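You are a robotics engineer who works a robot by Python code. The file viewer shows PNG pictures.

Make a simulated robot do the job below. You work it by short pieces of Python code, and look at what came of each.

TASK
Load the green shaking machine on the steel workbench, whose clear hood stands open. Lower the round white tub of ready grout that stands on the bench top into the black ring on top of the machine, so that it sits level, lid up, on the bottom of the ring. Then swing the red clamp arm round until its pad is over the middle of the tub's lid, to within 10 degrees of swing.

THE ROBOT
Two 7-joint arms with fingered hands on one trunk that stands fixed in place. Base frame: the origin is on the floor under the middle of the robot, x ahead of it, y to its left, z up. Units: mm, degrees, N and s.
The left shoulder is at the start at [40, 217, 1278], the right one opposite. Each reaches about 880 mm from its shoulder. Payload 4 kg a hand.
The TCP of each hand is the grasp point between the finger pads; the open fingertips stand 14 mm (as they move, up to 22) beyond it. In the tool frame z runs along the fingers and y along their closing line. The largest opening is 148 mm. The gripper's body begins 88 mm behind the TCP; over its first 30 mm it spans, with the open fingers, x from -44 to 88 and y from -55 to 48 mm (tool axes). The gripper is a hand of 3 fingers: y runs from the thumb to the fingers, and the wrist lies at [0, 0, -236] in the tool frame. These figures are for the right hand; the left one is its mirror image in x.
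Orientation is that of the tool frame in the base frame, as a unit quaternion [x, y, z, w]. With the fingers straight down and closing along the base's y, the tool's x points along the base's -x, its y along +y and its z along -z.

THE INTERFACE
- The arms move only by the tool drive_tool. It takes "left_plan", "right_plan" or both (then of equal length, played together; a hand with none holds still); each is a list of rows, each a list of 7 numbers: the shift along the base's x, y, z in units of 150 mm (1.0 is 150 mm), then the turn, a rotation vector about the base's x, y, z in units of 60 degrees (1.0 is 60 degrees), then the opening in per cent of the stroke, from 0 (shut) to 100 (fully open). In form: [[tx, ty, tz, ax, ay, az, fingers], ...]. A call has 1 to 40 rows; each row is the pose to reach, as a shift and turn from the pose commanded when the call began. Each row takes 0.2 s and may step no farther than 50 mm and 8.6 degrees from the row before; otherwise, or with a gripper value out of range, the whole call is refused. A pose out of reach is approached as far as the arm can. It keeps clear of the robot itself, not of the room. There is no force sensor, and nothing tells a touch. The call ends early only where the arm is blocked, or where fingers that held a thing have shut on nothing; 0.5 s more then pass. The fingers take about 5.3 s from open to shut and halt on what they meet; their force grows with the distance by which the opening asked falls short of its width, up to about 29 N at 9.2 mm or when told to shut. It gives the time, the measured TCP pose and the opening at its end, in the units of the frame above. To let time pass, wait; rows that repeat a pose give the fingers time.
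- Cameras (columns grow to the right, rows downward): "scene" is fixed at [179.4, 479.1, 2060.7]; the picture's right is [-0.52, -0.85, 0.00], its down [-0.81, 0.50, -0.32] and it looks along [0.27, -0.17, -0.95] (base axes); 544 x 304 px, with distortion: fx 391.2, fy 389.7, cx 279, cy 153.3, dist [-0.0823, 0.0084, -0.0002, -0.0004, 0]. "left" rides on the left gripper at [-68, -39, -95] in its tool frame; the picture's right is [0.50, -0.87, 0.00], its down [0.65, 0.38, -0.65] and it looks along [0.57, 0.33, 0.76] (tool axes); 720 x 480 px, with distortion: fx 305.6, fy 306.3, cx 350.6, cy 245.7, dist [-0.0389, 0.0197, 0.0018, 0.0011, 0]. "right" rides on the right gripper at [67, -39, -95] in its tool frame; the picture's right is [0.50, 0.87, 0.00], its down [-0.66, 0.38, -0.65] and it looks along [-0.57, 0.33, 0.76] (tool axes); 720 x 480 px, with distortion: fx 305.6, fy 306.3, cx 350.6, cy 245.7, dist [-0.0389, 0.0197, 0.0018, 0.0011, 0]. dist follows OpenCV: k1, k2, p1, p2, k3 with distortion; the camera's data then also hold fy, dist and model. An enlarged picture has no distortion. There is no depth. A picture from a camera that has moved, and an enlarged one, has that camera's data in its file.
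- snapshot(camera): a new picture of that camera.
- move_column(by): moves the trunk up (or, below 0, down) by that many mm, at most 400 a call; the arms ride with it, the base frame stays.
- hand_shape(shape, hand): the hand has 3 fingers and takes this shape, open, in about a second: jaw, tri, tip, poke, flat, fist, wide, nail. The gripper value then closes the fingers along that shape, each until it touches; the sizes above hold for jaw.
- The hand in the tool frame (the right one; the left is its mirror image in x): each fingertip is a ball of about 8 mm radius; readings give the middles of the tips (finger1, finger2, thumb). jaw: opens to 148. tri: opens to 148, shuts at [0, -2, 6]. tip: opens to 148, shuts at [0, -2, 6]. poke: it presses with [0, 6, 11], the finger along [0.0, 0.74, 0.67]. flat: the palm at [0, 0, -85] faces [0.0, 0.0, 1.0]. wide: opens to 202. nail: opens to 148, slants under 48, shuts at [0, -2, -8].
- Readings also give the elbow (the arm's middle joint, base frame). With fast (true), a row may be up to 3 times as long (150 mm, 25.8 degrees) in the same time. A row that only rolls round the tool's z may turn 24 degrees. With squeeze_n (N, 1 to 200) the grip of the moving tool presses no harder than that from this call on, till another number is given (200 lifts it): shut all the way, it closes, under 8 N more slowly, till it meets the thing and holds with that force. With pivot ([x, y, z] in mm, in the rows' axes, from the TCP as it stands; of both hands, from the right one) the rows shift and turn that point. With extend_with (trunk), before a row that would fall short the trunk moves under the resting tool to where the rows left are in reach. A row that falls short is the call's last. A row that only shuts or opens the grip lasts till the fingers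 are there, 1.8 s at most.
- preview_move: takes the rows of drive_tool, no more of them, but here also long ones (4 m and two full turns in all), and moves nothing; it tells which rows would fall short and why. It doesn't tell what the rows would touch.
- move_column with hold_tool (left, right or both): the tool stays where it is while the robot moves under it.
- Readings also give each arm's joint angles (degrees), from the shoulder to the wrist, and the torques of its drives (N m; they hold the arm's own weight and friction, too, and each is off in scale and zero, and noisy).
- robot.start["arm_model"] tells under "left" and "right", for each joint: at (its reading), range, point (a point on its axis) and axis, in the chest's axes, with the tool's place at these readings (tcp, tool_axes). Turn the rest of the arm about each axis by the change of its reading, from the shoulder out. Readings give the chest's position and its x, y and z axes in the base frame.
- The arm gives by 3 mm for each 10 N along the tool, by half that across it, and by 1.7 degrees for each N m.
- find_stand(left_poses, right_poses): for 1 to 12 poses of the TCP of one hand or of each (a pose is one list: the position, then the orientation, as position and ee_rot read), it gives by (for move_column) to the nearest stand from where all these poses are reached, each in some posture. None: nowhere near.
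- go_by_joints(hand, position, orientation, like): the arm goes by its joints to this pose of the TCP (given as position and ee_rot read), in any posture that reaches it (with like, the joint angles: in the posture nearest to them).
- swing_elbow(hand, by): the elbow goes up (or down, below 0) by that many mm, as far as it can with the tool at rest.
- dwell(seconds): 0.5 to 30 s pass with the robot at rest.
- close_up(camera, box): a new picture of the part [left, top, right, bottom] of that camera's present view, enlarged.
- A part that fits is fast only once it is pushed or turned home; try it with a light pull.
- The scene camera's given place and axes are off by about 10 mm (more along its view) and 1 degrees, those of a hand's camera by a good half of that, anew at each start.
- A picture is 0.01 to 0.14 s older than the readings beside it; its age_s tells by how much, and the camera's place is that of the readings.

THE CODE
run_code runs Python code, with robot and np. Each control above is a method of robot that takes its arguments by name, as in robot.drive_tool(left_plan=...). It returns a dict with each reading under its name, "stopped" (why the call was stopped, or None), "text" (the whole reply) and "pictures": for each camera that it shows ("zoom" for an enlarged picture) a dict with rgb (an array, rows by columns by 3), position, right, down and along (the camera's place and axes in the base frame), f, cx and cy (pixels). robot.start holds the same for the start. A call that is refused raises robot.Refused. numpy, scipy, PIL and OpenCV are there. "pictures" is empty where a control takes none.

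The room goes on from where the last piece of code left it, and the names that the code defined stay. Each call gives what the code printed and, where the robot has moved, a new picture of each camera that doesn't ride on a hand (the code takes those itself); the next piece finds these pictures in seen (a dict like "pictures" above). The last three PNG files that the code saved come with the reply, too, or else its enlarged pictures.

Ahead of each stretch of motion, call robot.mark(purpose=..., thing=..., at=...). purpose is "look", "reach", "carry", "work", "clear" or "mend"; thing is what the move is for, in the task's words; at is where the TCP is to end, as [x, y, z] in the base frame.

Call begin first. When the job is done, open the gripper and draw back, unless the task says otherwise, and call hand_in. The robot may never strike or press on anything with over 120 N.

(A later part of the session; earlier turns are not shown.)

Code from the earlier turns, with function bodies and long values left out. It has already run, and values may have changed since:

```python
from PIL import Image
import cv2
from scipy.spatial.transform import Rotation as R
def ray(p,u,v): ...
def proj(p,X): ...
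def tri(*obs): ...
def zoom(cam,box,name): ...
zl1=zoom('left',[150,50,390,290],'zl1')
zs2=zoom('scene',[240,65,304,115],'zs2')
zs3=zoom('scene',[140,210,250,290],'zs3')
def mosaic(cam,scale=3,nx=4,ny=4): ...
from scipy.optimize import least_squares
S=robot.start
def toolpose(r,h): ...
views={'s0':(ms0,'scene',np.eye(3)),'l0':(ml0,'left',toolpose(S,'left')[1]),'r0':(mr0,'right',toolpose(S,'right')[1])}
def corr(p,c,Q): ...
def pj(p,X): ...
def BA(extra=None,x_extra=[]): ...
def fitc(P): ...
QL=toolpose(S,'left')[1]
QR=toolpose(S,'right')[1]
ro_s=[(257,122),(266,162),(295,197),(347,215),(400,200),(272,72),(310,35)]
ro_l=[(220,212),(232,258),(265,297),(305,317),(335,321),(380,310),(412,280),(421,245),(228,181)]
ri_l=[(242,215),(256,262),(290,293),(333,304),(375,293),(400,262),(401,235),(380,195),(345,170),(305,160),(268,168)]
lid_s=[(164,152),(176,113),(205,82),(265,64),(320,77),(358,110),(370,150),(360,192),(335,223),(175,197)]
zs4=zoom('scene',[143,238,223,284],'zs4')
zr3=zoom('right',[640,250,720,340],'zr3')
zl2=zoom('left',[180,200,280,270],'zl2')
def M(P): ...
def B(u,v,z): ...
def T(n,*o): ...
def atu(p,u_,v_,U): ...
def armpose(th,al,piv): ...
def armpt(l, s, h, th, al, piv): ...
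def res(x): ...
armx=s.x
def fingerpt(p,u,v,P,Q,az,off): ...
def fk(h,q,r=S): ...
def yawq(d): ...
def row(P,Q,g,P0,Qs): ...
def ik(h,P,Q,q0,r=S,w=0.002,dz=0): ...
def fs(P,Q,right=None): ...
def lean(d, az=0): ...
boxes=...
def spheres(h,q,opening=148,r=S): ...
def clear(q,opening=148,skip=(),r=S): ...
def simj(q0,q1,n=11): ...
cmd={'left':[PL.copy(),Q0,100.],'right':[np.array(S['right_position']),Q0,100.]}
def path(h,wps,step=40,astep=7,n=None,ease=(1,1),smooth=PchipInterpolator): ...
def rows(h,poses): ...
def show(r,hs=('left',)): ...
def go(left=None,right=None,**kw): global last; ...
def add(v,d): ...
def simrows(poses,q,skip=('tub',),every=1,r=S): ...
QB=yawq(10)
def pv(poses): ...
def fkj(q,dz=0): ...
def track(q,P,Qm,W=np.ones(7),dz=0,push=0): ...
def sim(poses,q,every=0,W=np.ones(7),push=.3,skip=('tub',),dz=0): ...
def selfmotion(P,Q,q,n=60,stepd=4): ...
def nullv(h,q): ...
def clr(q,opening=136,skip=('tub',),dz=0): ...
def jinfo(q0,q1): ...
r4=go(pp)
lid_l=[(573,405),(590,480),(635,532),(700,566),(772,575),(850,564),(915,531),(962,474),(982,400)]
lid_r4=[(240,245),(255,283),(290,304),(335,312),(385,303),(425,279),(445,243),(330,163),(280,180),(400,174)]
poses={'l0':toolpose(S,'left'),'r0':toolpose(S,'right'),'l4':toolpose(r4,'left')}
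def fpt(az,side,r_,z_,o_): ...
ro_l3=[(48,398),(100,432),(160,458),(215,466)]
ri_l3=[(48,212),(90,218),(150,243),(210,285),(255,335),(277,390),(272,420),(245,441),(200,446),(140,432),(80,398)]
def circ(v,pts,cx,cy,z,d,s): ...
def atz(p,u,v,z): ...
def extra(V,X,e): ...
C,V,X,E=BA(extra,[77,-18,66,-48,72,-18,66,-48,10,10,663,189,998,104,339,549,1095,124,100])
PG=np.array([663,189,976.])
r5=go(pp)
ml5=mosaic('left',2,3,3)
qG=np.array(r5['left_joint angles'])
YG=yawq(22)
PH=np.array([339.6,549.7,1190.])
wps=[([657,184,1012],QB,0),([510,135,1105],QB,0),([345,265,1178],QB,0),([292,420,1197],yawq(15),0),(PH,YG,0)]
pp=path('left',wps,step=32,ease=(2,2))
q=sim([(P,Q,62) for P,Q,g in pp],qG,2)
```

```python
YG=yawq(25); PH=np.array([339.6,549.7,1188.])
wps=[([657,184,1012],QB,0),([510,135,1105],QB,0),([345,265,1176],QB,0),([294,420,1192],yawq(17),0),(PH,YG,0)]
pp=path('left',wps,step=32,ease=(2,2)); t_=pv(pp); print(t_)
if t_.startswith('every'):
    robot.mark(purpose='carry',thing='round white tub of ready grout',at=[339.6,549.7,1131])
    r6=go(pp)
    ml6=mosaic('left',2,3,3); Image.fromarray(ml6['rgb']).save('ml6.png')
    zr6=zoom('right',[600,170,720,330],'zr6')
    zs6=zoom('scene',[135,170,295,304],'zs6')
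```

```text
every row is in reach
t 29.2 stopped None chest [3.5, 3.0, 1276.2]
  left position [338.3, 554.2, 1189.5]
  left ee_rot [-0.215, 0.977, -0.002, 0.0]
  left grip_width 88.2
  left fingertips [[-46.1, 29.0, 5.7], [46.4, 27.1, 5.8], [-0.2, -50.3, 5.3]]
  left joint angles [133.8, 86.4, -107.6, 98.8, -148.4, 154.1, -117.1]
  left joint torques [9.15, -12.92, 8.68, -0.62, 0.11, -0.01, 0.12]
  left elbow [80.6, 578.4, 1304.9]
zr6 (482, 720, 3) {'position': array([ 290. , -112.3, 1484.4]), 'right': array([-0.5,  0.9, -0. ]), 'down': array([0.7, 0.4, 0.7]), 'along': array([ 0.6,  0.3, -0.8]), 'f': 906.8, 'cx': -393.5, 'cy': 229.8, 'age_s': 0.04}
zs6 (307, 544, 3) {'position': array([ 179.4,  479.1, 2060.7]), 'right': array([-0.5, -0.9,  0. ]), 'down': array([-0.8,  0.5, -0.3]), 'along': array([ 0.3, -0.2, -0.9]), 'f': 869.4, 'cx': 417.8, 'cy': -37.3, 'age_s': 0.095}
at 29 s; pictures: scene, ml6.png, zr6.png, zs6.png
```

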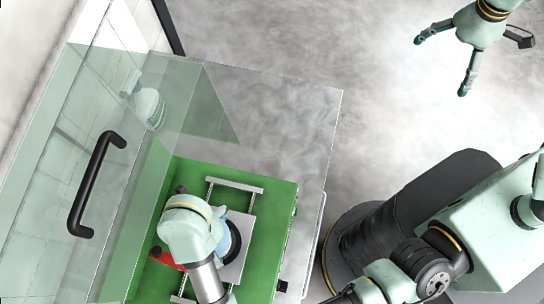

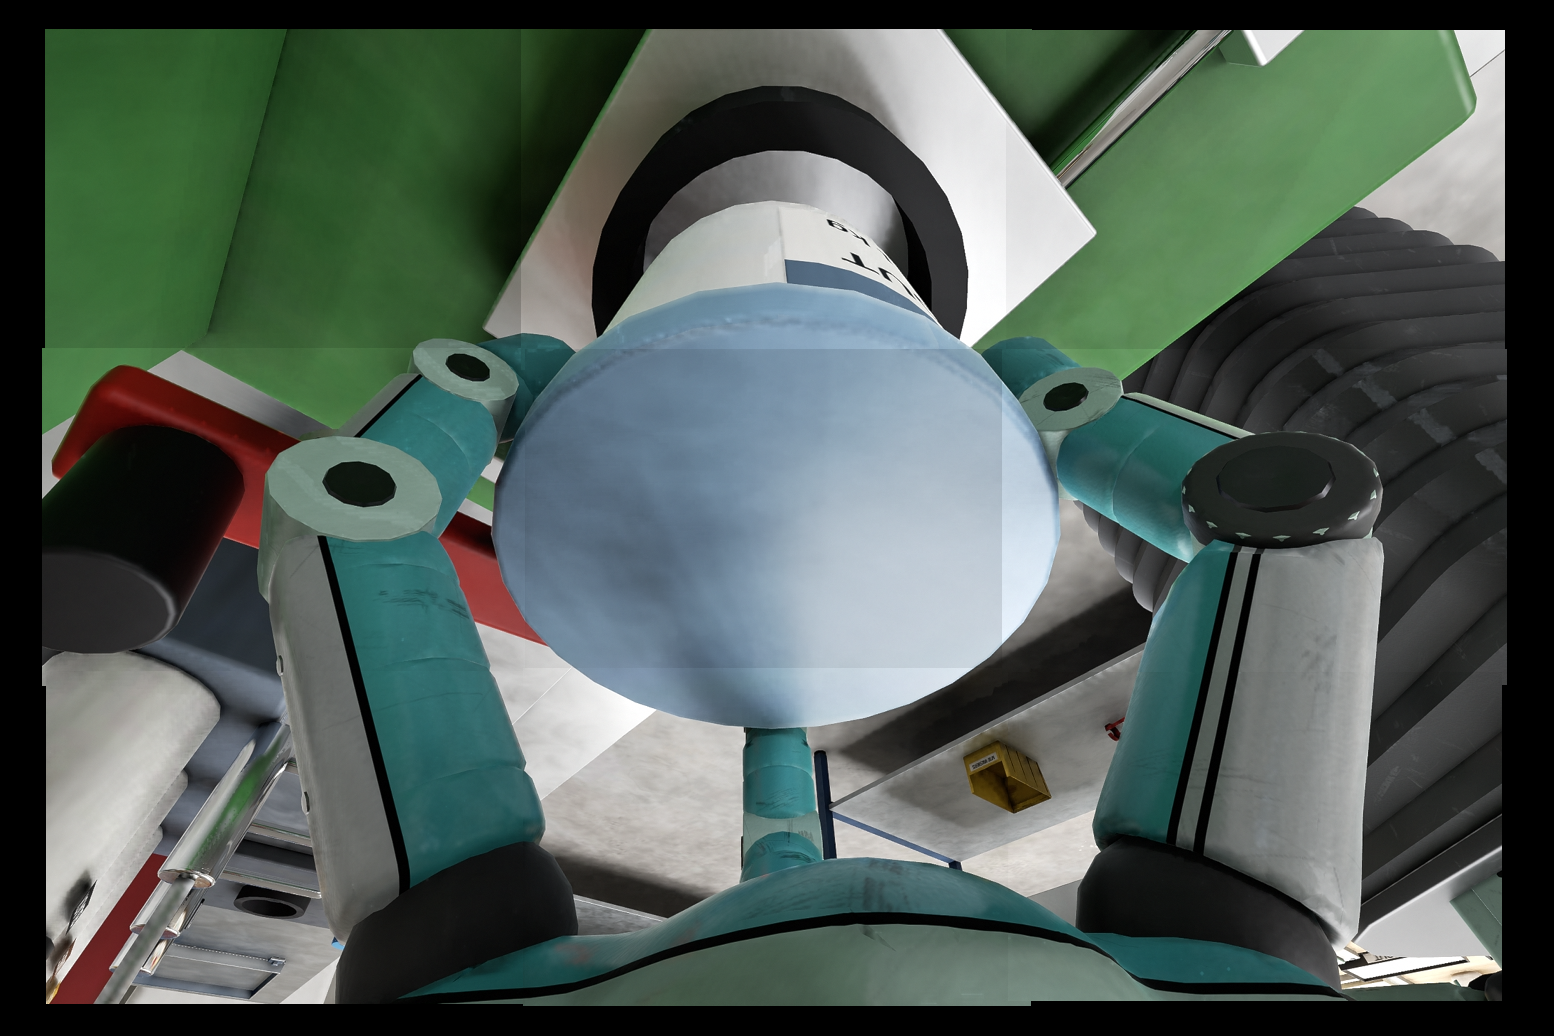

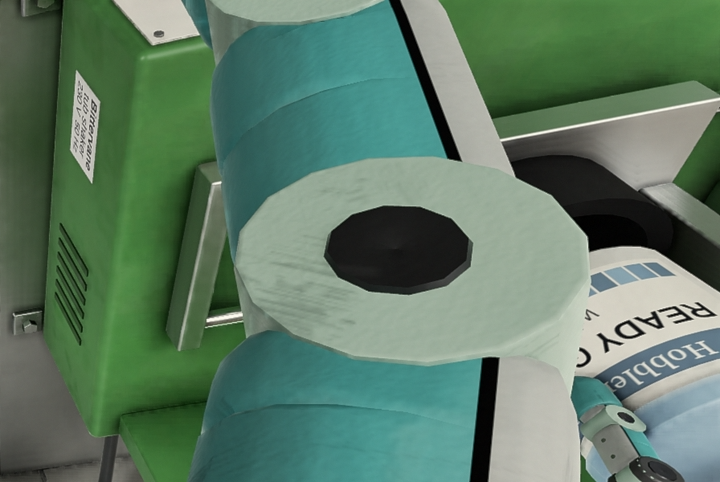

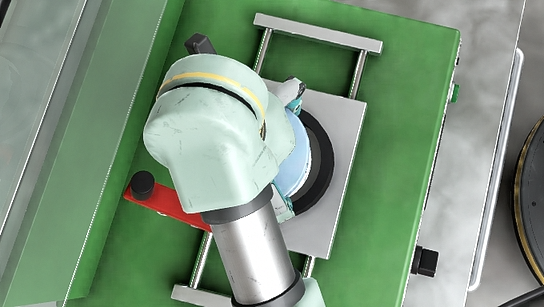

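```python
P6,Q6=toolpose(r6,'left'); views['l6']=(ml6,'left',Q6); c6=corr(ml6,C['left'],Q6)
ri6=[(645,250),(651,221),(676,190),(708,166),(750,153),(797,151),(840,161),(878,181),(908,213),(928,252),(932,290)]
for z in(1093,1097.5,1102): print('ring inner',z,fitc([atz(c6,*u,z) for u in ri6]))
ro6=[(636,168),(668,128),(705,100),(752,86),(815,87),(870,112),(915,152)]
print('ring outer base',fitc([atz(c6,*u,1056.5) for u in ro6[1:-1]]))
print('plate',atz(c6,1096,234,1056.5),X['pFR'],M(atz(c6,483,329,1056.5)))
tb6=[(676,238),(700,219),(730,207),(775,201),(820,207),(848,222),(872,240)]
zb=P6[2]-74
for z in(zb-3,zb,zb+3): print('tub bottom',z,fitc([atz(c6,*u,z) for u in tb6]))
l6=[(496,545),(522,618),(580,675),(650,709),(720,724),(790,727),(880,714),(960,682),(1022,628),(1055,550)]
print('lid',fitc([atz(c6,*u,P6[2]+25) for u in l6]))
P5,Q5=toolpose(r5,'left'); c5=corr(ml5,C['left'],Q5)
l5=[(503,545),(528,615),(585,671),(660,709),(730,724),(795,727),(890,713),(965,683),(1030,627),(1066,545)]
print('at grasp: lid',fitc([atz(c5,*u,P5[2]+25) for u in l5]),'bottom',fitc([atz(c5,*u,P5[2]-74) for u in[(680,235),(705,216),(735,204),(780,198),(825,204),(855,220),(880,240)]]),P5)
print('knob top',M(tri((c6,97,604),(corr(zs4,C['scene'],np.eye(3)),104,83),(corr(zr3,C['right'],QR),704,401))[0]))
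```

```text
ring inner 1093 (array([340.6, 551.2]), np.float64(100.42873618460412), np.float64(0.6505760935192128))
ring inner 1097.5 (array([342.4, 551.3]), np.float64(98.18836909802978), np.float64(0.6360630236289777))
ring inner 1102 (array([344.3, 551.4]), np.float64(95.94800201145078), np.float64(0.6215499537387439))
ring outer base (array([341.8, 551.8]), np.float64(122.20978397645267), np.float64(0.16375578834800084))
plate [ 347.9  433.8 1056.5] [ 347.1  431.1 1056.4] [  88.6   80.5 1056.5]
tub bottom 1112.5 (array([338.8, 555.4]), np.float64(86.81602225363415), np.float64(0.15473886958276692))
tub bottom 1115.5 (array([340.2, 555.4]), np.float64(85.38672527901248), np.float64(0.15219132372195718))
tub bottom 1118.5 (array([341.6, 555.4]), np.float64(83.95742830441225), np.float64(0.14964377786111324))
lid (array([340.7, 556.5]), np.float64(102.20912158214975), np.float64(0.6745801587095991))
at grasp: lid (array([663.8, 191.2]), np.float64(104.8943055537793), np.float64(0.5534551983923819)) bottom (array([664.5, 190.8]), np.float64(86.96458782723015), np.float64(0.13307253501632266)) [662.9 188.7 975.1]
knob top [  56.4   93.2 1233.5]
at 29 s; pictures: none, as the robot has not moved
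```

```python
PD=np.array([341.1,545.5,1127.])
pp=path('left',[([PD[0],PD[1],1176],YG,0),(PD,YG,0)],step=11,ease=(0,2)); t_=pv(pp); print(len(pp),t_)
if t_.startswith('every'):
    r7=go(pp)
    ml7=mosaic('left',2,3,3); Image.fromarray(ml7['rgb']).save('ml7.png')
    zs7=zoom('scene',[135,170,295,304],'zs7')
```

```text
8 every row is in reach
t 31.2 stopped None chest [2.8, 2.9, 1276.0]
  left position [340.2, 546.4, 1130.2]
  left ee_rot [-0.214, 0.977, 0.003, 0.0]
  left grip_width 88.2
  left fingertips [[-46.1, 28.8, 4.8], [45.6, 29.6, 6.5], [-0.2, -50.3, 5.3]]
  left joint angles [124.4, 89.4, -107.4, 103.4, -136.7, 135.4, -101.5]
  left joint torques [6.7, -9.49, 6.54, -0.66, 0.24, 0.11, 0.05]
  left elbow [71.8, 581.8, 1287.1]
zs7 (307, 544, 3) {'position': array([ 179.4,  479.1, 2060.7]), 'right': array([-0.5, -0.9,  0. ]), 'down': array([-0.8,  0.5, -0.3]), 'along': array([ 0.3, -0.2, -0.9]), 'f': 869.4, 'cx': 417.8, 'cy': -37.3, 'age_s': 0.091}
at 31 s; pictures: scene, ml7.png, zs7.png
```

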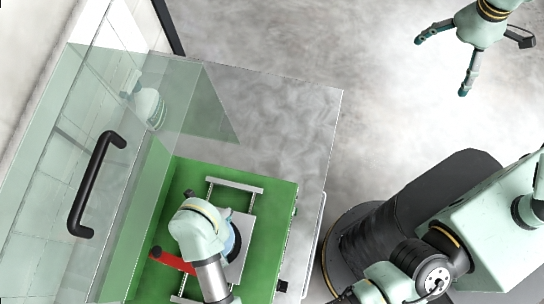

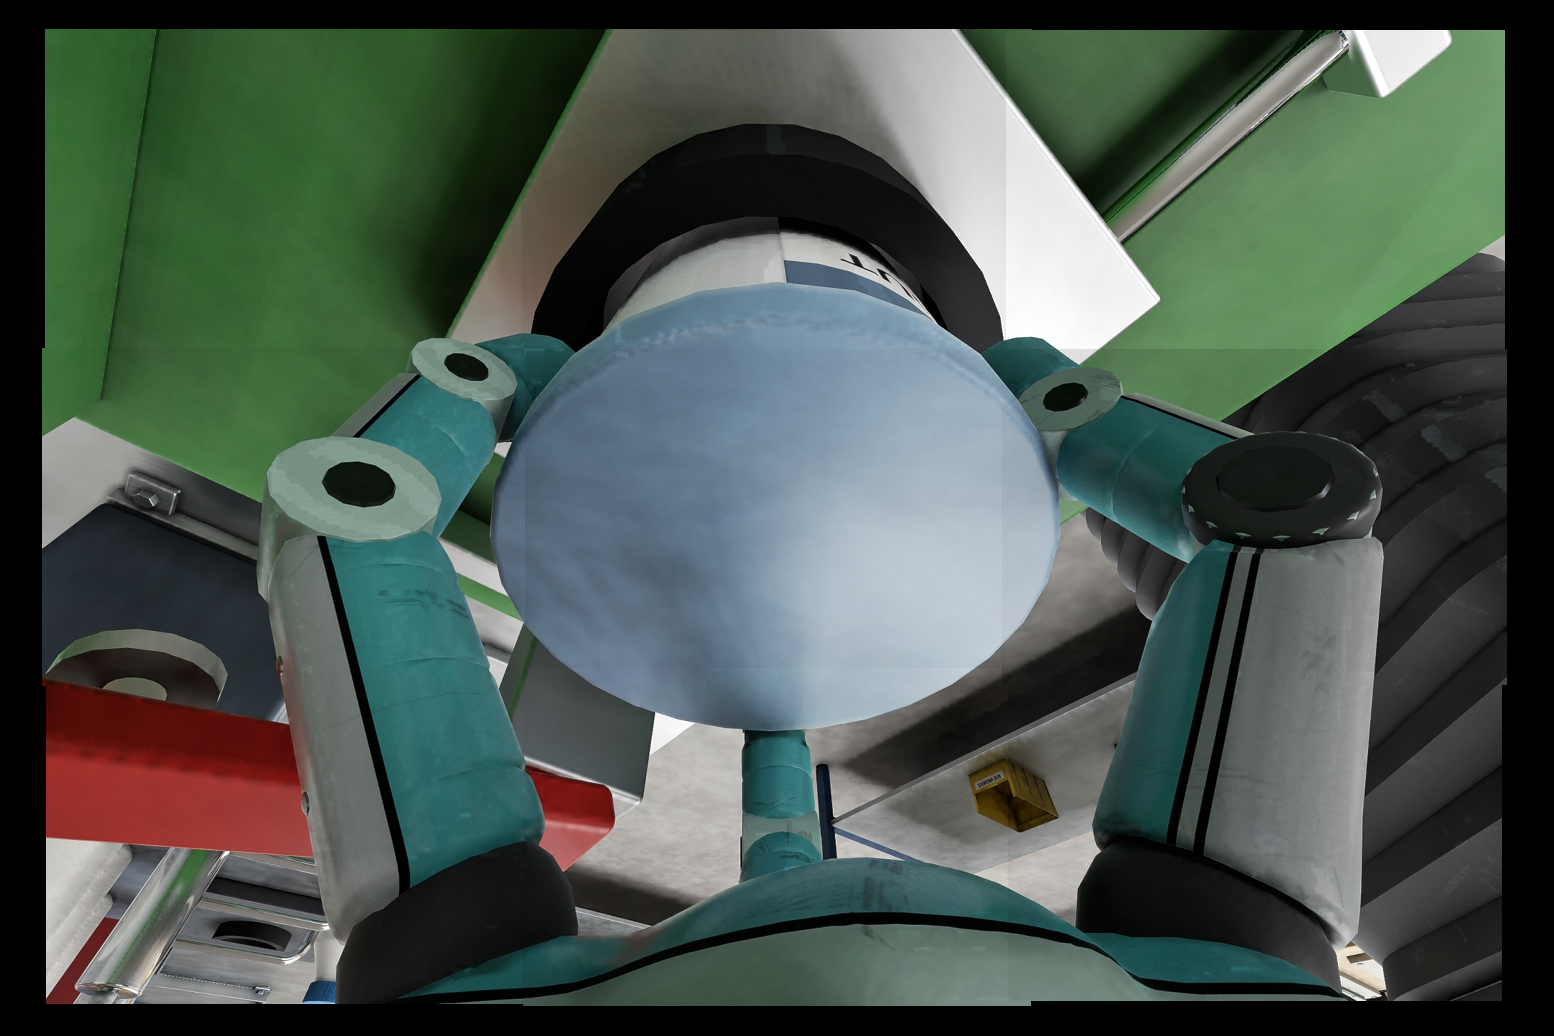

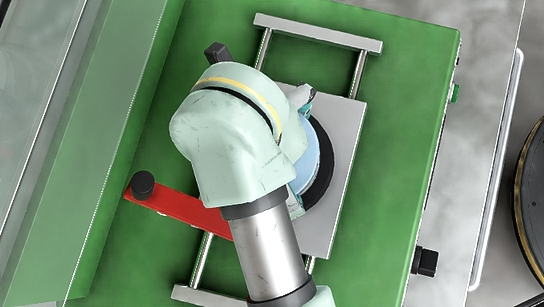

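```python
P7,Q7=toolpose(r7,'left'); c7=corr(ml7,C['left'],Q7)
print('ring',fitc([atz(c7,*u,1097.5) for u in[(604,320),(608,289),(645,256),(690,231),(745,217),(800,218),(850,232),(895,257),(930,292),(946,322)]]),'lid',fitc([atz(c7,*u,P7[2]+25) for u in l6]))
cs4=corr(zs4,C['scene'],np.eye(3)); cr3=corr(zr3,C['right'],QR); cl2=corr(zl2,C['left'],QL)
def res(x):
    th,al,pu,pv_,pz,l0,l1,w,lk,hk,lp,hp=x; piv=B(pu,pv_,pz); f=lambda l,s,h:armpt(l,s,h,th,al,piv); r=[]
    for P,c,u in[(f(l0,-w,0),cs4,(428,197)),(f(l0,w,0),cs4,(402,267)),(f(l1,w,0),cs4,(48,128)),
                 (f(l0,-w,0),cl2,(433,346)),(f(l0,w,0),cl2,(411,451)),
                 (f(lk,0,hk),cs4,(104,83)),(f(lk,0,hk),cr3,(704,401)),(f(lk,0,0),cs4,(102,105)),(f(lk,0,0),cr3,(622,313)),(f(l1,-w,0),cr3,(538,344)),
                 (f(lk,0,hk),c6,(95,601)),(f(lk,0,0),c6,(163,476)),(f(l1,-w,0),c6,(95,402)),(f(l1,w,0),c6,(49,475)),(f(l0,-w,0),c7,(617,822)),(f(lp,0,hp),c7,(133,692))]:
        r+=list((pj(c,P)-u)*((P-c['position'])@c['along'])/c['f'])
    r+=[(pu-80),(pv_-0),(lp-pu)]
    return r
s=least_squares(res,list(armx)+[80,-25]); armx2=s.x; print(np.degrees(s.x[:2]),s.x[2:],np.round(s.fun,1))
th0,al=s.x[:2]; piv=B(*s.x[2:5]); lk,hk=s.x[8:10]
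for t in(th0,th0/2,0): print(M(armpt(lk,0,hk,t,al,piv)),M(armpt(lk,0,0,t,al,piv)),M(armpt(s.x[10],0,s.x[11],t,al,piv)))
```

```text
ring (array([343.8, 550.8]), np.float64(95.37019082305424), np.float64(0.6420797669833879)) lid (array([341. , 550.4]), np.float64(104.65454167699329), np.float64(0.6125389527257187))
[84.8 14. ] [  79.3    0.5 1178.9   -9.6  118.3   11.6  105.    33.4   79.9  -19.7] [ 0.1  1.8 -0.2  0.1 -0.1 -0.9 -0.4 -0.5 -0.7 -0.2 -0.2  0.7 -0.  -0.3 -0.3  1.  -1.6  0.6  1.4  1.  -0.8  0.   1.5 -0.   0.9 -2.  -0.4  2.1  0.8  0.1  0.4
  0.2 -0.7  0.5  0.6]
[  57.1   93.9 1232.9] [  64.2  101.9 1201.2] [  72.    82.4 1177.2]
[  -1.9   63.7 1218.2] [   0.1   69.1 1185.3] [  20.2   56.  1164.3]
[ -25.7    0.5 1212.3] [ -25.7    0.5 1178.9] [  -0.6    0.5 1159.1]
at 31 s; pictures: none, as the robot has not moved
```

```python
boxes['knob']=[(46,76),(83,113),(1195,1237)]; boxes['arm']=[(55,92),(20,125),(1150,1205)]
def knobpose(th,h=25,y0=30,y1=0):
    Qa,ax=armpose(th,al,piv); psi=y1+(y0-83-y1)*th/th0
    return armpt(lk,0,h,th,al,piv),R.from_matrix(Qa)*yawq(psi)
qD=np.array(r7['left_joint angles'])
PK,QK=knobpose(th0); PK2,_=knobpose(th0,60)
save=[*cmd['left']]; cmd['left']=[PD,YG,82]
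Qh=R.from_rotvec((QK*YG.inv()).as_rotvec()*.5)*YG
pk=path('left',[(PD+[0,1,55],YG,82),(B(12,30,1250),Qh,62),(PK2,QK,46),(PK,QK,34)],step=19,astep=4,ease=(1,1))
q=sim(pk,qD,1,skip=('tub','ring')); print(q)
sw=[(*knobpose(t),15) for t in np.linspace(th0,0,15)[1:]]
print(sim(sw,q[0],2,skip=('tub','arm','knob')))
cmd['left']=save
print(pv([(PD,YG,82)]+pk)); print(pv([(PD,YG,82)]+pk+sw))
```

```text
0 [ 341.1  545.5 1134.2] [ 124.6   89.2 -107.2  103.4 -136.6  136.1 -101.4] 0.0 elb [ 210.5 -160.5 1286.9] [(21, 'post', 'finger'), (29, 'arm', 'palm')]
1 [ 341.1  545.7 1148.6] [ 125.9   88.5 -106.2  102.5 -138.8  140.3 -104.3] 0.0 elb [ 207.8 -158.5 1290.9] [(21, 'post', 'finger'), (29, 'sideL', 'fore')]
2 [ 341.1  546.  1166.5] [ 127.7   87.4 -105.2  101.3 -142.1  145.7 -108.5] 0.0 elb [ 204.  -155.8 1296.6] [(21, 'post', 'finger'), (28, 'sideL', 'fore')]
3 [ 341.1  546.6 1184.5] [ 130.    86.2 -104.9   99.8 -146.   151.6 -113.4] 0.0 elb [ 199.9 -153.1 1303.1] [(20, 'post', 'finger'), (27, 'sideL', 'fore')]
4 [ 342.3  549.9 1202.1] [ 133.    84.8 -105.7   98.3 -151.6  157.8 -119. ] 0.0 elb [ 195.1 -150.4 1311.3] [(21, 'post', 'finger'), (27, 'sideL', 'fore')]
5 [ 344.5  555.7 1219. ] [ 137.6   83.1 -108.9   96.8 -157.9  163.6 -124.7] 0.0 elb [ 190.4 -148.4 1321.6] [(25, 'knob', 'finger'), (28, 'post', 'finger')]
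6 [ 347.4  563.8 1234.7] [ 145.9   81.1 -117.    95.2 -159.9  164.  -126.5] 5.5 elb [ 187.  -148.6 1336.2] [(19, 'knob', 'finger'), (29, 'sideL', 'fore')]
7 [ 351.1  575.3 1247.9] [ 150.9   79.1 -122.3   93.6 -161.2  164.  -127.1] 0.6 elb [ 183.7 -149.3 1349.1] [(17, 'knob', 'finger'), (31, 'sideL', 'fore')]
8 [ 355.1  592.  1252.8] [ 153.    78.1 -125.5   92.1 -161.7  161.  -126.2] 0.0 elb [ 182.1 -149.8 1355.4] [(15, 'knob', 'finger'), (31, 'sideL', 'fore')]
9 [ 358.6  609.4 1255.2] [ 154.2   77.5 -127.8   90.3 -161.7  157.5 -125.2] 0.0 elb [ 181.1 -150.1 1358.9] [(14, 'knob', 'finger'), (30, 'sideL', 'fore')]
10 [ 361.8  627.1 1256.9] [ 154.8   77.1 -129.5   88.4 -161.6  154.  -124.4] 0.0 elb [ 180.1 -150.1 1361.3] [(16, 'knob', 'finger'), (29, 'sideL', 'fore')]
11 [ 364.5  644.8 1258. ] [ 154.9   76.7 -130.6   85.9 -161.3  150.5 -123.9] 0.0 elb [ 179.  -149.8 1362.9] [(21, 'knob', 'finger'), (26, 'sideL', 'fore')]
12 [ 365.3  655.5 1246.1] [ 153.8   77.8 -130.6   85.1 -159.9  147.1 -122.5] 0.0 elb [ 181.2 -149.2 1355.6] [(7, 'knob', 'finger'), (20, 'back', 'finger')]
13 [ 365.4  658.4 1232.1] [ 152.6   79.1 -130.6   86.  -158.8  144.6 -120.3] 0.0 elb [ 184.4 -149.2 1347.1] [(2, 'knob', 'finger'), (11, 'arm', 'finger')]
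14 [ 365.4  659.2 1224.9] [ 152.4   79.8 -131.    86.5 -158.1  143.3 -119. ] 0.0 elb [ 186.  -149.5 1343.2] [(1, 'knob', 'finger'), (4, 'arm', 'finger')]
(array([ 152.4,   79.8, -131. ,   86.5, -158.1,  143.3, -119. ]), (1, 'knob', 'finger'), np.float64(5.494137964163795), np.float64(8.305895799697652))
0 [ 371.3  651.3 1222.5] [ 151.4   79.5 -130.3   86.9 -155.   141.3 -118.4] 0.0 elb [ 184.5 -148.6 1343.8] [(18, 'back', 'finger'), (20, 'sideL', 'fore')]
2 [ 380.4  633.9 1217.8] [ 149.6   79.2 -128.9   87.8 -149.8  138.5 -118.2] 0.0 elb [ 182.2 -147.  1344.1] [(22, 'back', 'finger'), (22, 'sideL', 'fore')]
4 [ 385.5  614.8 1213.6] [ 148.1   79.2 -127.5   89.2 -145.5  137.1 -118.8] 0.0 elb [ 180.8 -145.9 1343.5] [(23, 'sideL', 'fore'), (29, 'back', 'finger')]
6 [ 386.4  594.9 1209.9] [ 147.3   79.3 -126.5   90.8 -141.8  136.7 -120. ] 0.0 elb [ 180.5 -145.5 1342.6] [(25, 'sideL', 'fore'), (41, 'back', 'finger')]
8 [ 383.2  575.1 1207. ] [ 147.1   79.5 -126.1   92.7 -138.8  137.2 -121.9] 0.0 elb [ 181.2 -145.7 1341.4] [(27, 'sideL', 'fore'), (55, 'back', 'finger')]
10 [ 375.9  556.4 1205. ] [ 147.5   79.9 -126.1   94.7 -136.4  138.7 -124.4] 0.0 elb [ 182.9 -146.5 1339.8] [(29, 'sideL', 'fore'), (61, 'post', 'finger')]
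12 [ 364.9  539.5 1204. ] [ 148.6   80.4 -126.6   96.8 -135.   141.3 -127.9] 0.0 elb [ 185.5 -147.9 1338. ] [(30, 'sideL', 'fore'), (56, 'sideR', 'cam')]
13 [ 358.2  531.9 1203.9] [ 149.5   80.7 -127.1   97.8 -134.6  143.  -130. ] 0.0 elb [ 187.1 -148.8 1337. ] [(31, 'sideL', 'fore'), (55, 'sideR', 'cam')]
(array([ 149.5,   80.7, -127.1,   97.8, -134.6,  143. , -130. ]), (18, 'back', 'finger'), np.float64(0.0003091446890208059), np.float64(3.0761696490908434))
every row is in reach
every row is in reach
at 31 s; pictures: scene
```

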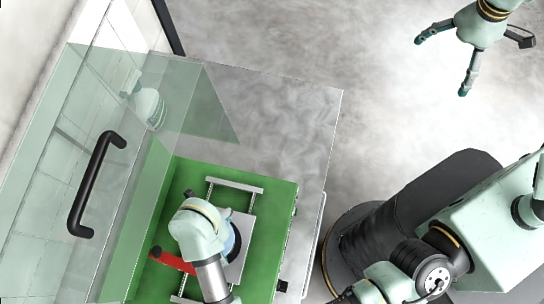

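```python
def knobpose(th,h=25,y0=30,y1=-22):
    Qa,ax=armpose(th,al,piv); psi=y1+(y0-83-y1)*th/th0
    return armpt(lk,0,h,th,al,piv),R.from_matrix(Qa)*yawq(psi)
PK,QK=knobpose(th0); PK2,_=knobpose(th0,58)
fr=lambda k:R.from_rotvec((QK*YG.inv()).as_rotvec()*k)*YG
save=[*cmd['left']]; cmd['left']=[PD,YG,82]
pk=path('left',[(PD+[0,1,50],YG,82),(B(14,34,1246),fr(.72),62),(PK2,QK,45),(PK,QK,34)],step=20,astep=4,ease=(1,1))
print(sim(pk,qD,0,skip=('tub','ring','knob','arm')))
cmd['left']=save
t_=pv([(PD,YG,82)]+pk); print(t_)
if t_.startswith('every'):
    robot.mark(purpose='clear',thing='round white tub of ready grout',at=PD.tolist())
    r=go([(PD,YG,82)])
    if r['left_grip_width']>112:
        robot.mark(purpose='reach',thing='red clamp arm',at=PK.tolist())
        r8=go(pk)
        ml8=mosaic('left',2,3,3); Image.fromarray(ml8['rgb']).save('ml8.png')
        zs8=zoom('scene',[135,170,295,304],'zs8')
```

```text
(array([ 151.9,   79.8, -130.4,   86.5, -158.4,  143.5, -119.2]), (17, 'back', 'finger'), np.float64(2.4089457728861916), np.float64(7.4626264720514115))
every row is in reach
t 33.4 stopped None chest [2.8, 3.1, 1275.9]
  left position [342.3, 547.2, 1127.9]
  left ee_rot [-0.215, 0.977, -0.001, 0.0]
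  left grip_width 120.6
  left fingertips [[-58.7, 34.6, 5.6], [59.0, 34.5, 5.6], [0.5, -69.2, 5.3]]
  left joint angles [123.9, 89.5, -107.5, 103.4, -135.5, 134.0, -100.5]
  left joint torques [5.94, -9.61, 6.35, 0.01, 0.17, -0.03, 0.11]
  left elbow [72.2, 582.2, 1285.6]
t 36.8 stopped None chest [2.9, 3.1, 1275.9]
  left position [367.0, 659.9, 1225.7]
  left ee_rot [-0.257, 0.953, 0.153, 0.051]
  left grip_width 46.7
  left fingertips [[-26.7, 14.5, 6.0], [26.0, 15.2, 5.4], [0.2, -31.8, 5.8]]
  left joint angles [148.6, 80.0, -126.1, 86.1, -160.4, 145.0, -120.8]
  left joint torques [7.22, -13.95, 6.26, -0.76, -0.05, -0.21, 0.12]
  left elbow [99.5, 574.0, 1341.9]
zs8 (307, 544, 3) {'position': array([ 179.4,  479.1, 2060.7]), 'right': array([-0.5, -0.9,  0. ]), 'down': array([-0.8,  0.5, -0.3]), 'along': array([ 0.3, -0.2, -0.9]), 'f': 869.4, 'cx': 417.8, 'cy': -37.3, 'age_s': 0.064}
at 37 s; pictures: scene, ml8.png, zs8.png
```

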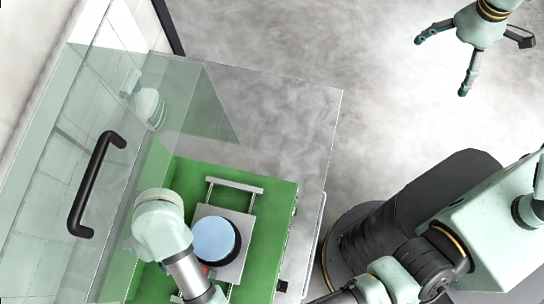

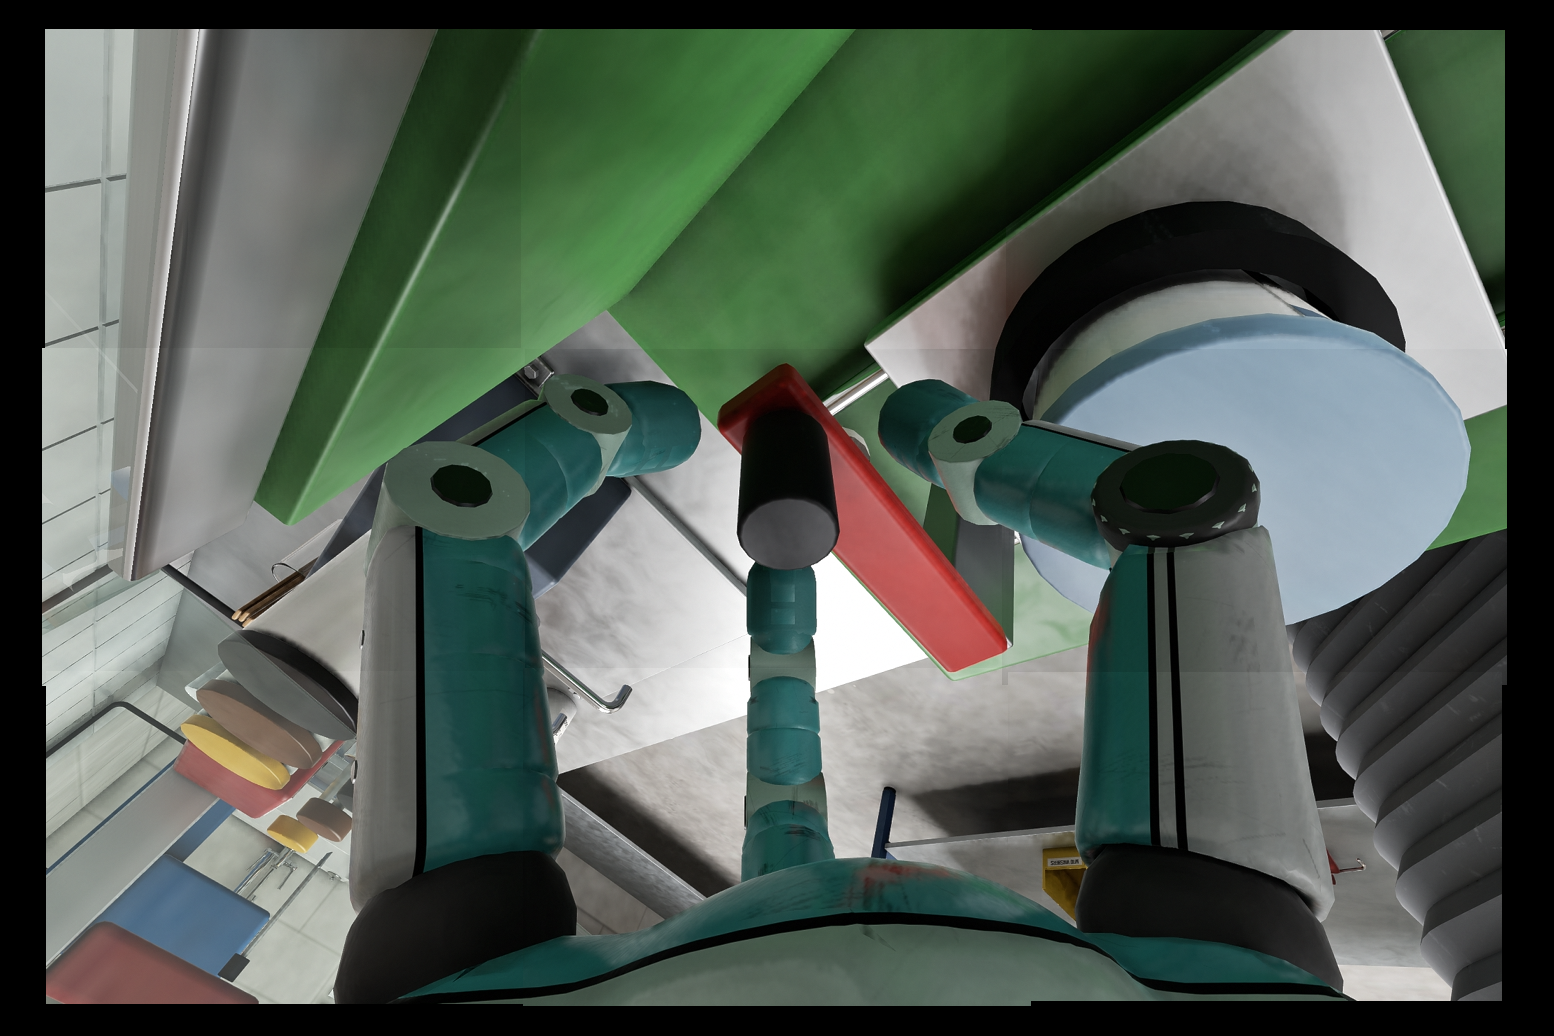

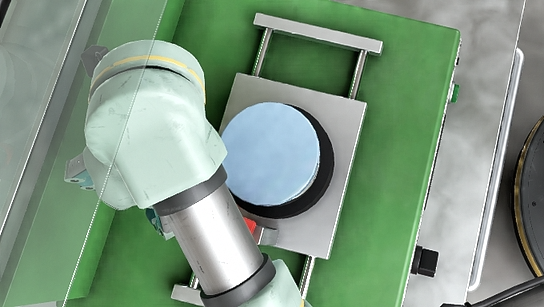

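```python
P8,Q8=toolpose(r8,'left'); c8=corr(ml8,C['left'],Q8)
print('knob top pred',pj(c8,armpt(lk,0,hk,th0,al,piv)),'in tool',Q8.T@(atz(c8,788,533,1232.9)-P8))
zs9=zoom('scene',[180,205,260,275],'zs9'); c9=corr(zs9,C['scene'],np.eye(3))
l8=[(1290,622),(1350,602),(1410,562),(1455,503),(1469,452),(1100,385),(1170,349),(1250,335),(1330,338),(1400,360),(1030,565),(1060,597)]
im=zs9['rgb'].astype(int); m=((im[...,2]-im[...,0])>25)&(im[...,2]>150)
cn=max(cv2.findContours(m.astype(np.uint8),cv2.RETR_EXTERNAL,cv2.CHAIN_APPROX_NONE)[0],key=cv2.contourArea); hull=cv2.convexHull(cn)[:,0]
for z in(1150,1155,1160): print(z,fitc([atz(c8,*u,z) for u in l8]),fitc([atz(c9,*u,z) for u in hull if u[0]<hull[:,0].mean()+20]))
sw=[(*knobpose(th0*(1-s_)),0) for s_ in np.cumsum([.3,.6]+[1]*12+[.7,.4,.2])/14.2]
print(pv([(PK,QK,0)]+sw),sim([(P,Q,15) for P,Q,g in sw],np.array(r8['left_joint angles']),0,skip=('tub','arm','knob')))
```

```text
knob top pred [791.2 528.8] in tool [ 2.7  1.2 -7.7]
zs9 (307, 544, 3) {'position': array([ 179.4,  479.1, 2060.7]), 'right': array([-0.5, -0.9,  0. ]), 'down': array([-0.8,  0.5, -0.3]), 'along': array([ 0.3, -0.2, -0.9]), 'f': 1672.8, 'cx': 526.9, 'cy': -222.3, 'age_s': 0.064}
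1150 (array([336.4, 548.4]), np.float64(107.88267644262227), np.float64(0.34054786903353673)) (array([341. , 548.8]), np.float64(106.4520915470339), np.float64(0.7098404671360748))
1155 (array([339.5, 550.7]), np.float64(104.88240538186659), np.float64(0.33107706287672745)) (array([340.1, 548.4]), np.float64(105.8766169687232), np.float64(0.7060031057694641))
1160 (array([342.6, 553.1]), np.float64(101.88213432110166), np.float64(0.3216062567199462)) (array([339.3, 548. ]), np.float64(105.30114239040223), np.float64(0.7021657444028385))
every row is in reach (array([ 149.5,   80.7, -127.2,   97.8, -134.6,  143. , -152. ]), (17, 'back', 'finger'), np.float64(0.04725512308351458), np.float64(3.2362929375820215))
at 37 s; pictures: scene, zs9.png
```

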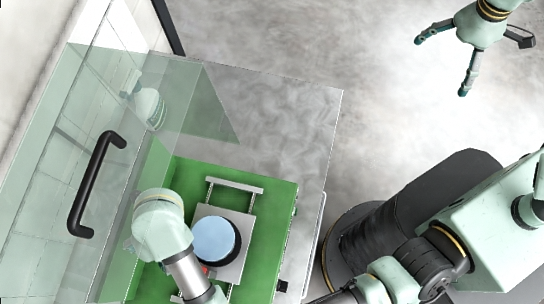

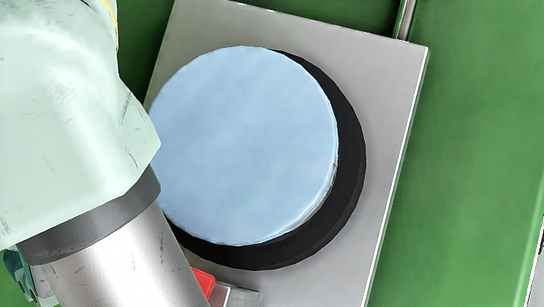

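```python
d_=np.array([-1.2,-0.7,0])
sw=[(P+d_,Q,g) for P,Q,g in sw]
robot.mark(purpose='work',thing='red clamp arm',at=sw[-1][0].tolist())
r9=go([(PK,QK,0)]+sw,squeeze_n=15)
ml9=mosaic('left',2,3,3); Image.fromarray(ml9['rgb']).save('ml9.png')
zs10=zoom('scene',[135,170,295,304],'zs10')
zr10=zoom('right',[640,220,720,320],'zr10')
```

```text
t 42.5 stopped stopped in row 18 (left hand): the held thing left the tool; the commanded pose is now the measured one chest [6.0, 1.4, 1275.9]
  left position [357.9, 529.2, 1203.5]
  left ee_rot [0.189, 0.982, 0.001, -0.002]
  left grip_width 0.5
  left fingertips [[-7.0, 5.6, 4.7], [8.4, 3.9, 5.5], [-0.2, -7.9, 5.9]]
  left joint angles [146.4, 81.1, -123.2, 98.3, -136.5, 144.9, -152.6]
  left joint torques [7.98, -12.29, 6.05, -0.57, 0.02, 0.14, 0.02]
  left elbow [100.2, 575.4, 1336.7]
time_s: 42.5
left_position: [357.9, 529.2, 1203.5]
left_ee_rot: [0.189, 0.982, 0.001, -0.002]
left_grip_width: 0.5
left_shape: jaw
left_fingertips: [[-7.0, 5.6, 4.7], [8.4, 3.9, 5.5], [-0.2, -7.9, 5.9]]
left_joint angles: [146.4, 81.1, -123.2, 98.3, -136.5, 144.9, -152.6]
left_joint torques: [7.98, -12.29, 6.05, -0.57, 0.02, 0.14, 0.02]
left_elbow: [100.2, 575.4, 1336.7]
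right_position: [360.0, -72.9, 1389.6]
right_ee_rot: [0.001, 1.0, -0.001, -0.002]
right_grip_width: 148.0
right_shape: jaw
right_fingertips: [[71.1, 41.3, 6.0], [-70.8, 41.1, 5.8], [0.0, -82.6, 6.0]]
right_joint angles: [135.4, 22.4, -85.8, 93.1, -96.0, 135.5, 118.5]
right_joint torques: [10.41, 0.31, 4.53, -2.63, -0.23, 0.1, -0.04]
right_elbow: [283.9, -327.0, 1526.6]
left joints allow a turn about the tool's z of: [20.0, -340.0]
trunk travel left (down, up): [-447.0, 59.0]
chest position: [6.0, 1.4, 1275.9]
chest axes: [[1.0, 0.0, -0.0044], [0.0, 1.0, -0.0016], [0.0044, 0.0016, 1.0]]
stopped in row 18 (left hand): the held thing left the tool; the commanded pose is now the measured one
zs10 (307, 544, 3) {'position': array([ 179.4,  479.1, 2060.7]), 'right': array([-0.5, -0.9,  0. ]), 'down': array([-0.8,  0.5, -0.3]), 'along': array([ 0.3, -0.2, -0.9]), 'f': 869.4, 'cx': 417.8, 'cy': -37.3, 'age_s': 0.077}
zr10 (482, 720, 3) {'position': array([ 292. , -113.2, 1484.1]), 'right': array([-0.5,  0.9,  0. ]), 'down': array([0.7, 0.4, 0.6]), 'along': array([ 0.6,  0.3, -0.8]), 'f': 1450.3, 'cx': -1060.8, 'cy': 127.1, 'age_s': 0.022}
at 42 s; pictures: scene, ml9.png, zs10.png, zr10.png
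```

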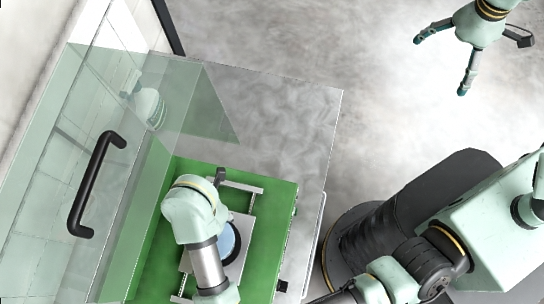

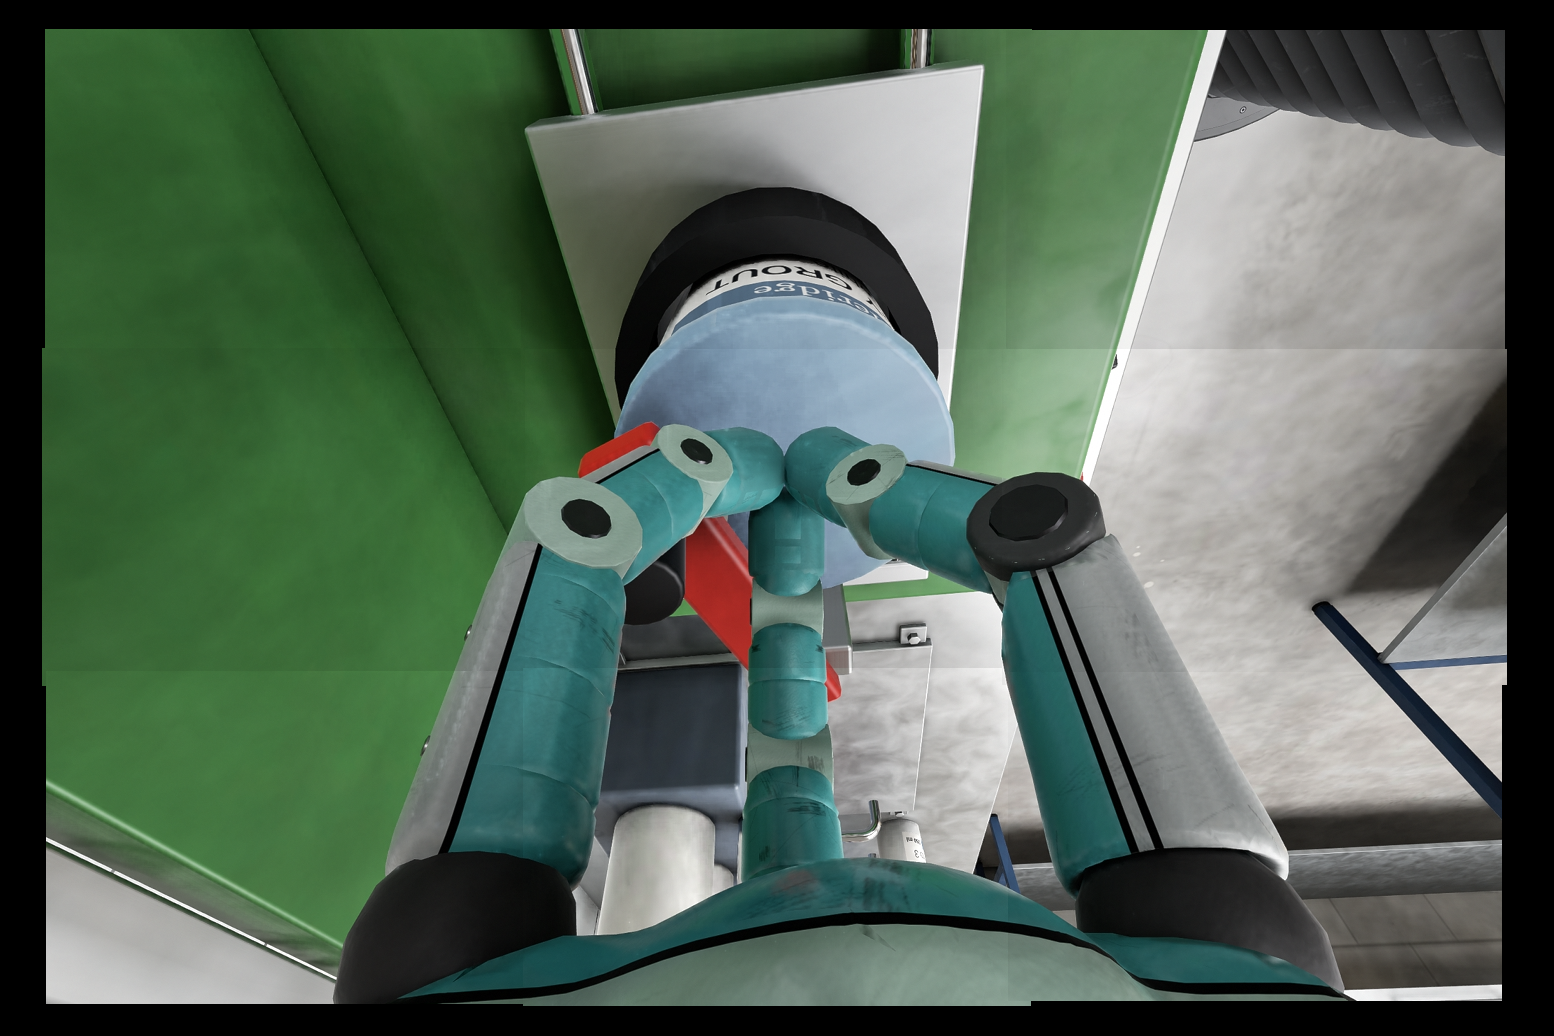

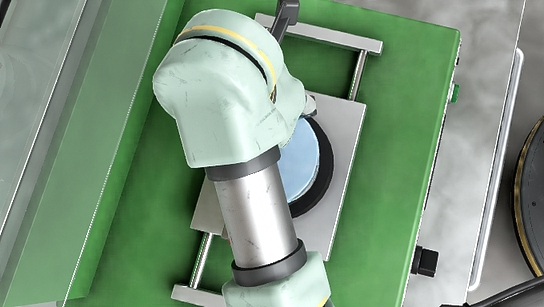

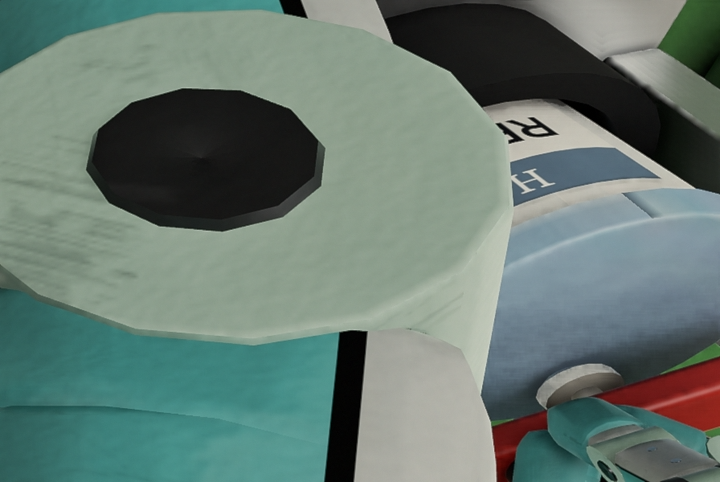

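```python
P9,Q9=toolpose(r9,'left'); cmd['left']=[P9.copy(),R.from_matrix(Q9),0]
cl9=corr(ml9,C['left'],Q9); cr10=corr(zr10,C['right'],toolpose(r9,'right')[1])
l1_,w_=armx2[6:8]
for t in(20,24,28,32,36):
    f=lambda l,s_,h:armpt(l,s_,h,np.radians(t),al,piv)
    print(t,'knobtop',pj(cl9,f(lk,0,hk)),'tip',pj(cl9,f(l1_,-w_,0)),pj(cl9,f(l1_,w_,0)),'pad',pj(cr10,f(80,0,-19.7)),M(f(80,0,-19.7)),M(f(80,-14,-23.7)))
print('ring',fitc([atz(cl9,*u,1056.5) for u in[(672,232),(705,204),(745,189),(780,187),(820,194),(860,214)]]),'plate',M(atz(cl9,526,130,1056.5)),M(atz(cl9,984,66,1056.5)))
print('lid skirt',fitc([atz(cl9,*u,1146) for u in[(635,385),(665,345),(705,316),(750,299),(790,296),(835,302),(880,321),(920,358),(940,392)]]))
za=zoom('right',[680,270,720,315],'za')
zb_=zoom('left',[260,190,400,310],'zb')
zc=zoom('scene',[180,205,260,275],'zc')
```

```text
20 knobtop [645.6 575.7] tip [662.8 429.4] [584.1 468.5] pad [561.  392.6] [   4.1   28.6 1160.4] [  -0.5   15.8 1155.2]
24 knobtop [621.  587.5] tip [633.8 441.4] [560.6 484.9] pad [562.6 402.1] [   6.2   34.  1160.9] [   0.8   21.6 1155.6]
28 knobtop [598.3 600.5] tip [606.5 455.2] [539.3 502.5] pad [565.7 411.4] [   8.6   39.1 1161.5] [   2.4   27.2 1156. ]
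32 knobtop [577.4 614.6] tip [581.2 470.4] [520.3 521. ] pad [570.4 420.2] [  11.4   44.1 1162.2] [   4.4   32.8 1156.5]
36 knobtop [558.5 629.5] tip [557.9 486.9] [503.6 540.2] pad [576.6 428.6] [  14.6   48.9 1163. ] [   6.7   38.1 1157. ]
ring (array([341.8, 549.7]), np.float64(116.70808227255219), np.float64(0.22435877468310833)) plate [ -87.1   79.1 1056.5] [ -86.6  -77.2 1056.5]
lid skirt (array([341.6, 548.9]), np.float64(101.19011241754197), np.float64(0.19826373298692365))
za (482, 720, 3) {'position': array([ 292. , -113.2, 1484.1]), 'right': array([-0.5,  0.9,  0. ]), 'down': array([0.7, 0.4, 0.6]), 'along': array([ 0.6,  0.3, -0.8]), 'f': 3216.1, 'cx': -3228.9, 'cy': -249.5, 'age_s': 0.022}
zb (482, 720, 3) {'position': array([ 407.4,  468.6, 1296.9]), 'right': array([-0.8, -0.6,  0. ]), 'down': array([-0.5,  0.6,  0.7]), 'along': array([-0.4,  0.5, -0.8]), 'f': 1224.2, 'cx': 443.5, 'cy': 224.0, 'age_s': 0.029}
zc (307, 544, 3) {'position': array([ 179.4,  479.1, 2060.7]), 'right': array([-0.5, -0.9,  0. ]), 'down': array([-0.8,  0.5, -0.3]), 'along': array([ 0.3, -0.2, -0.9]), 'f': 1672.8, 'cx': 526.9, 'cy': -222.3, 'age_s': 0.077}
at 42 s; pictures: za.png, zb.png, zc.png
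```

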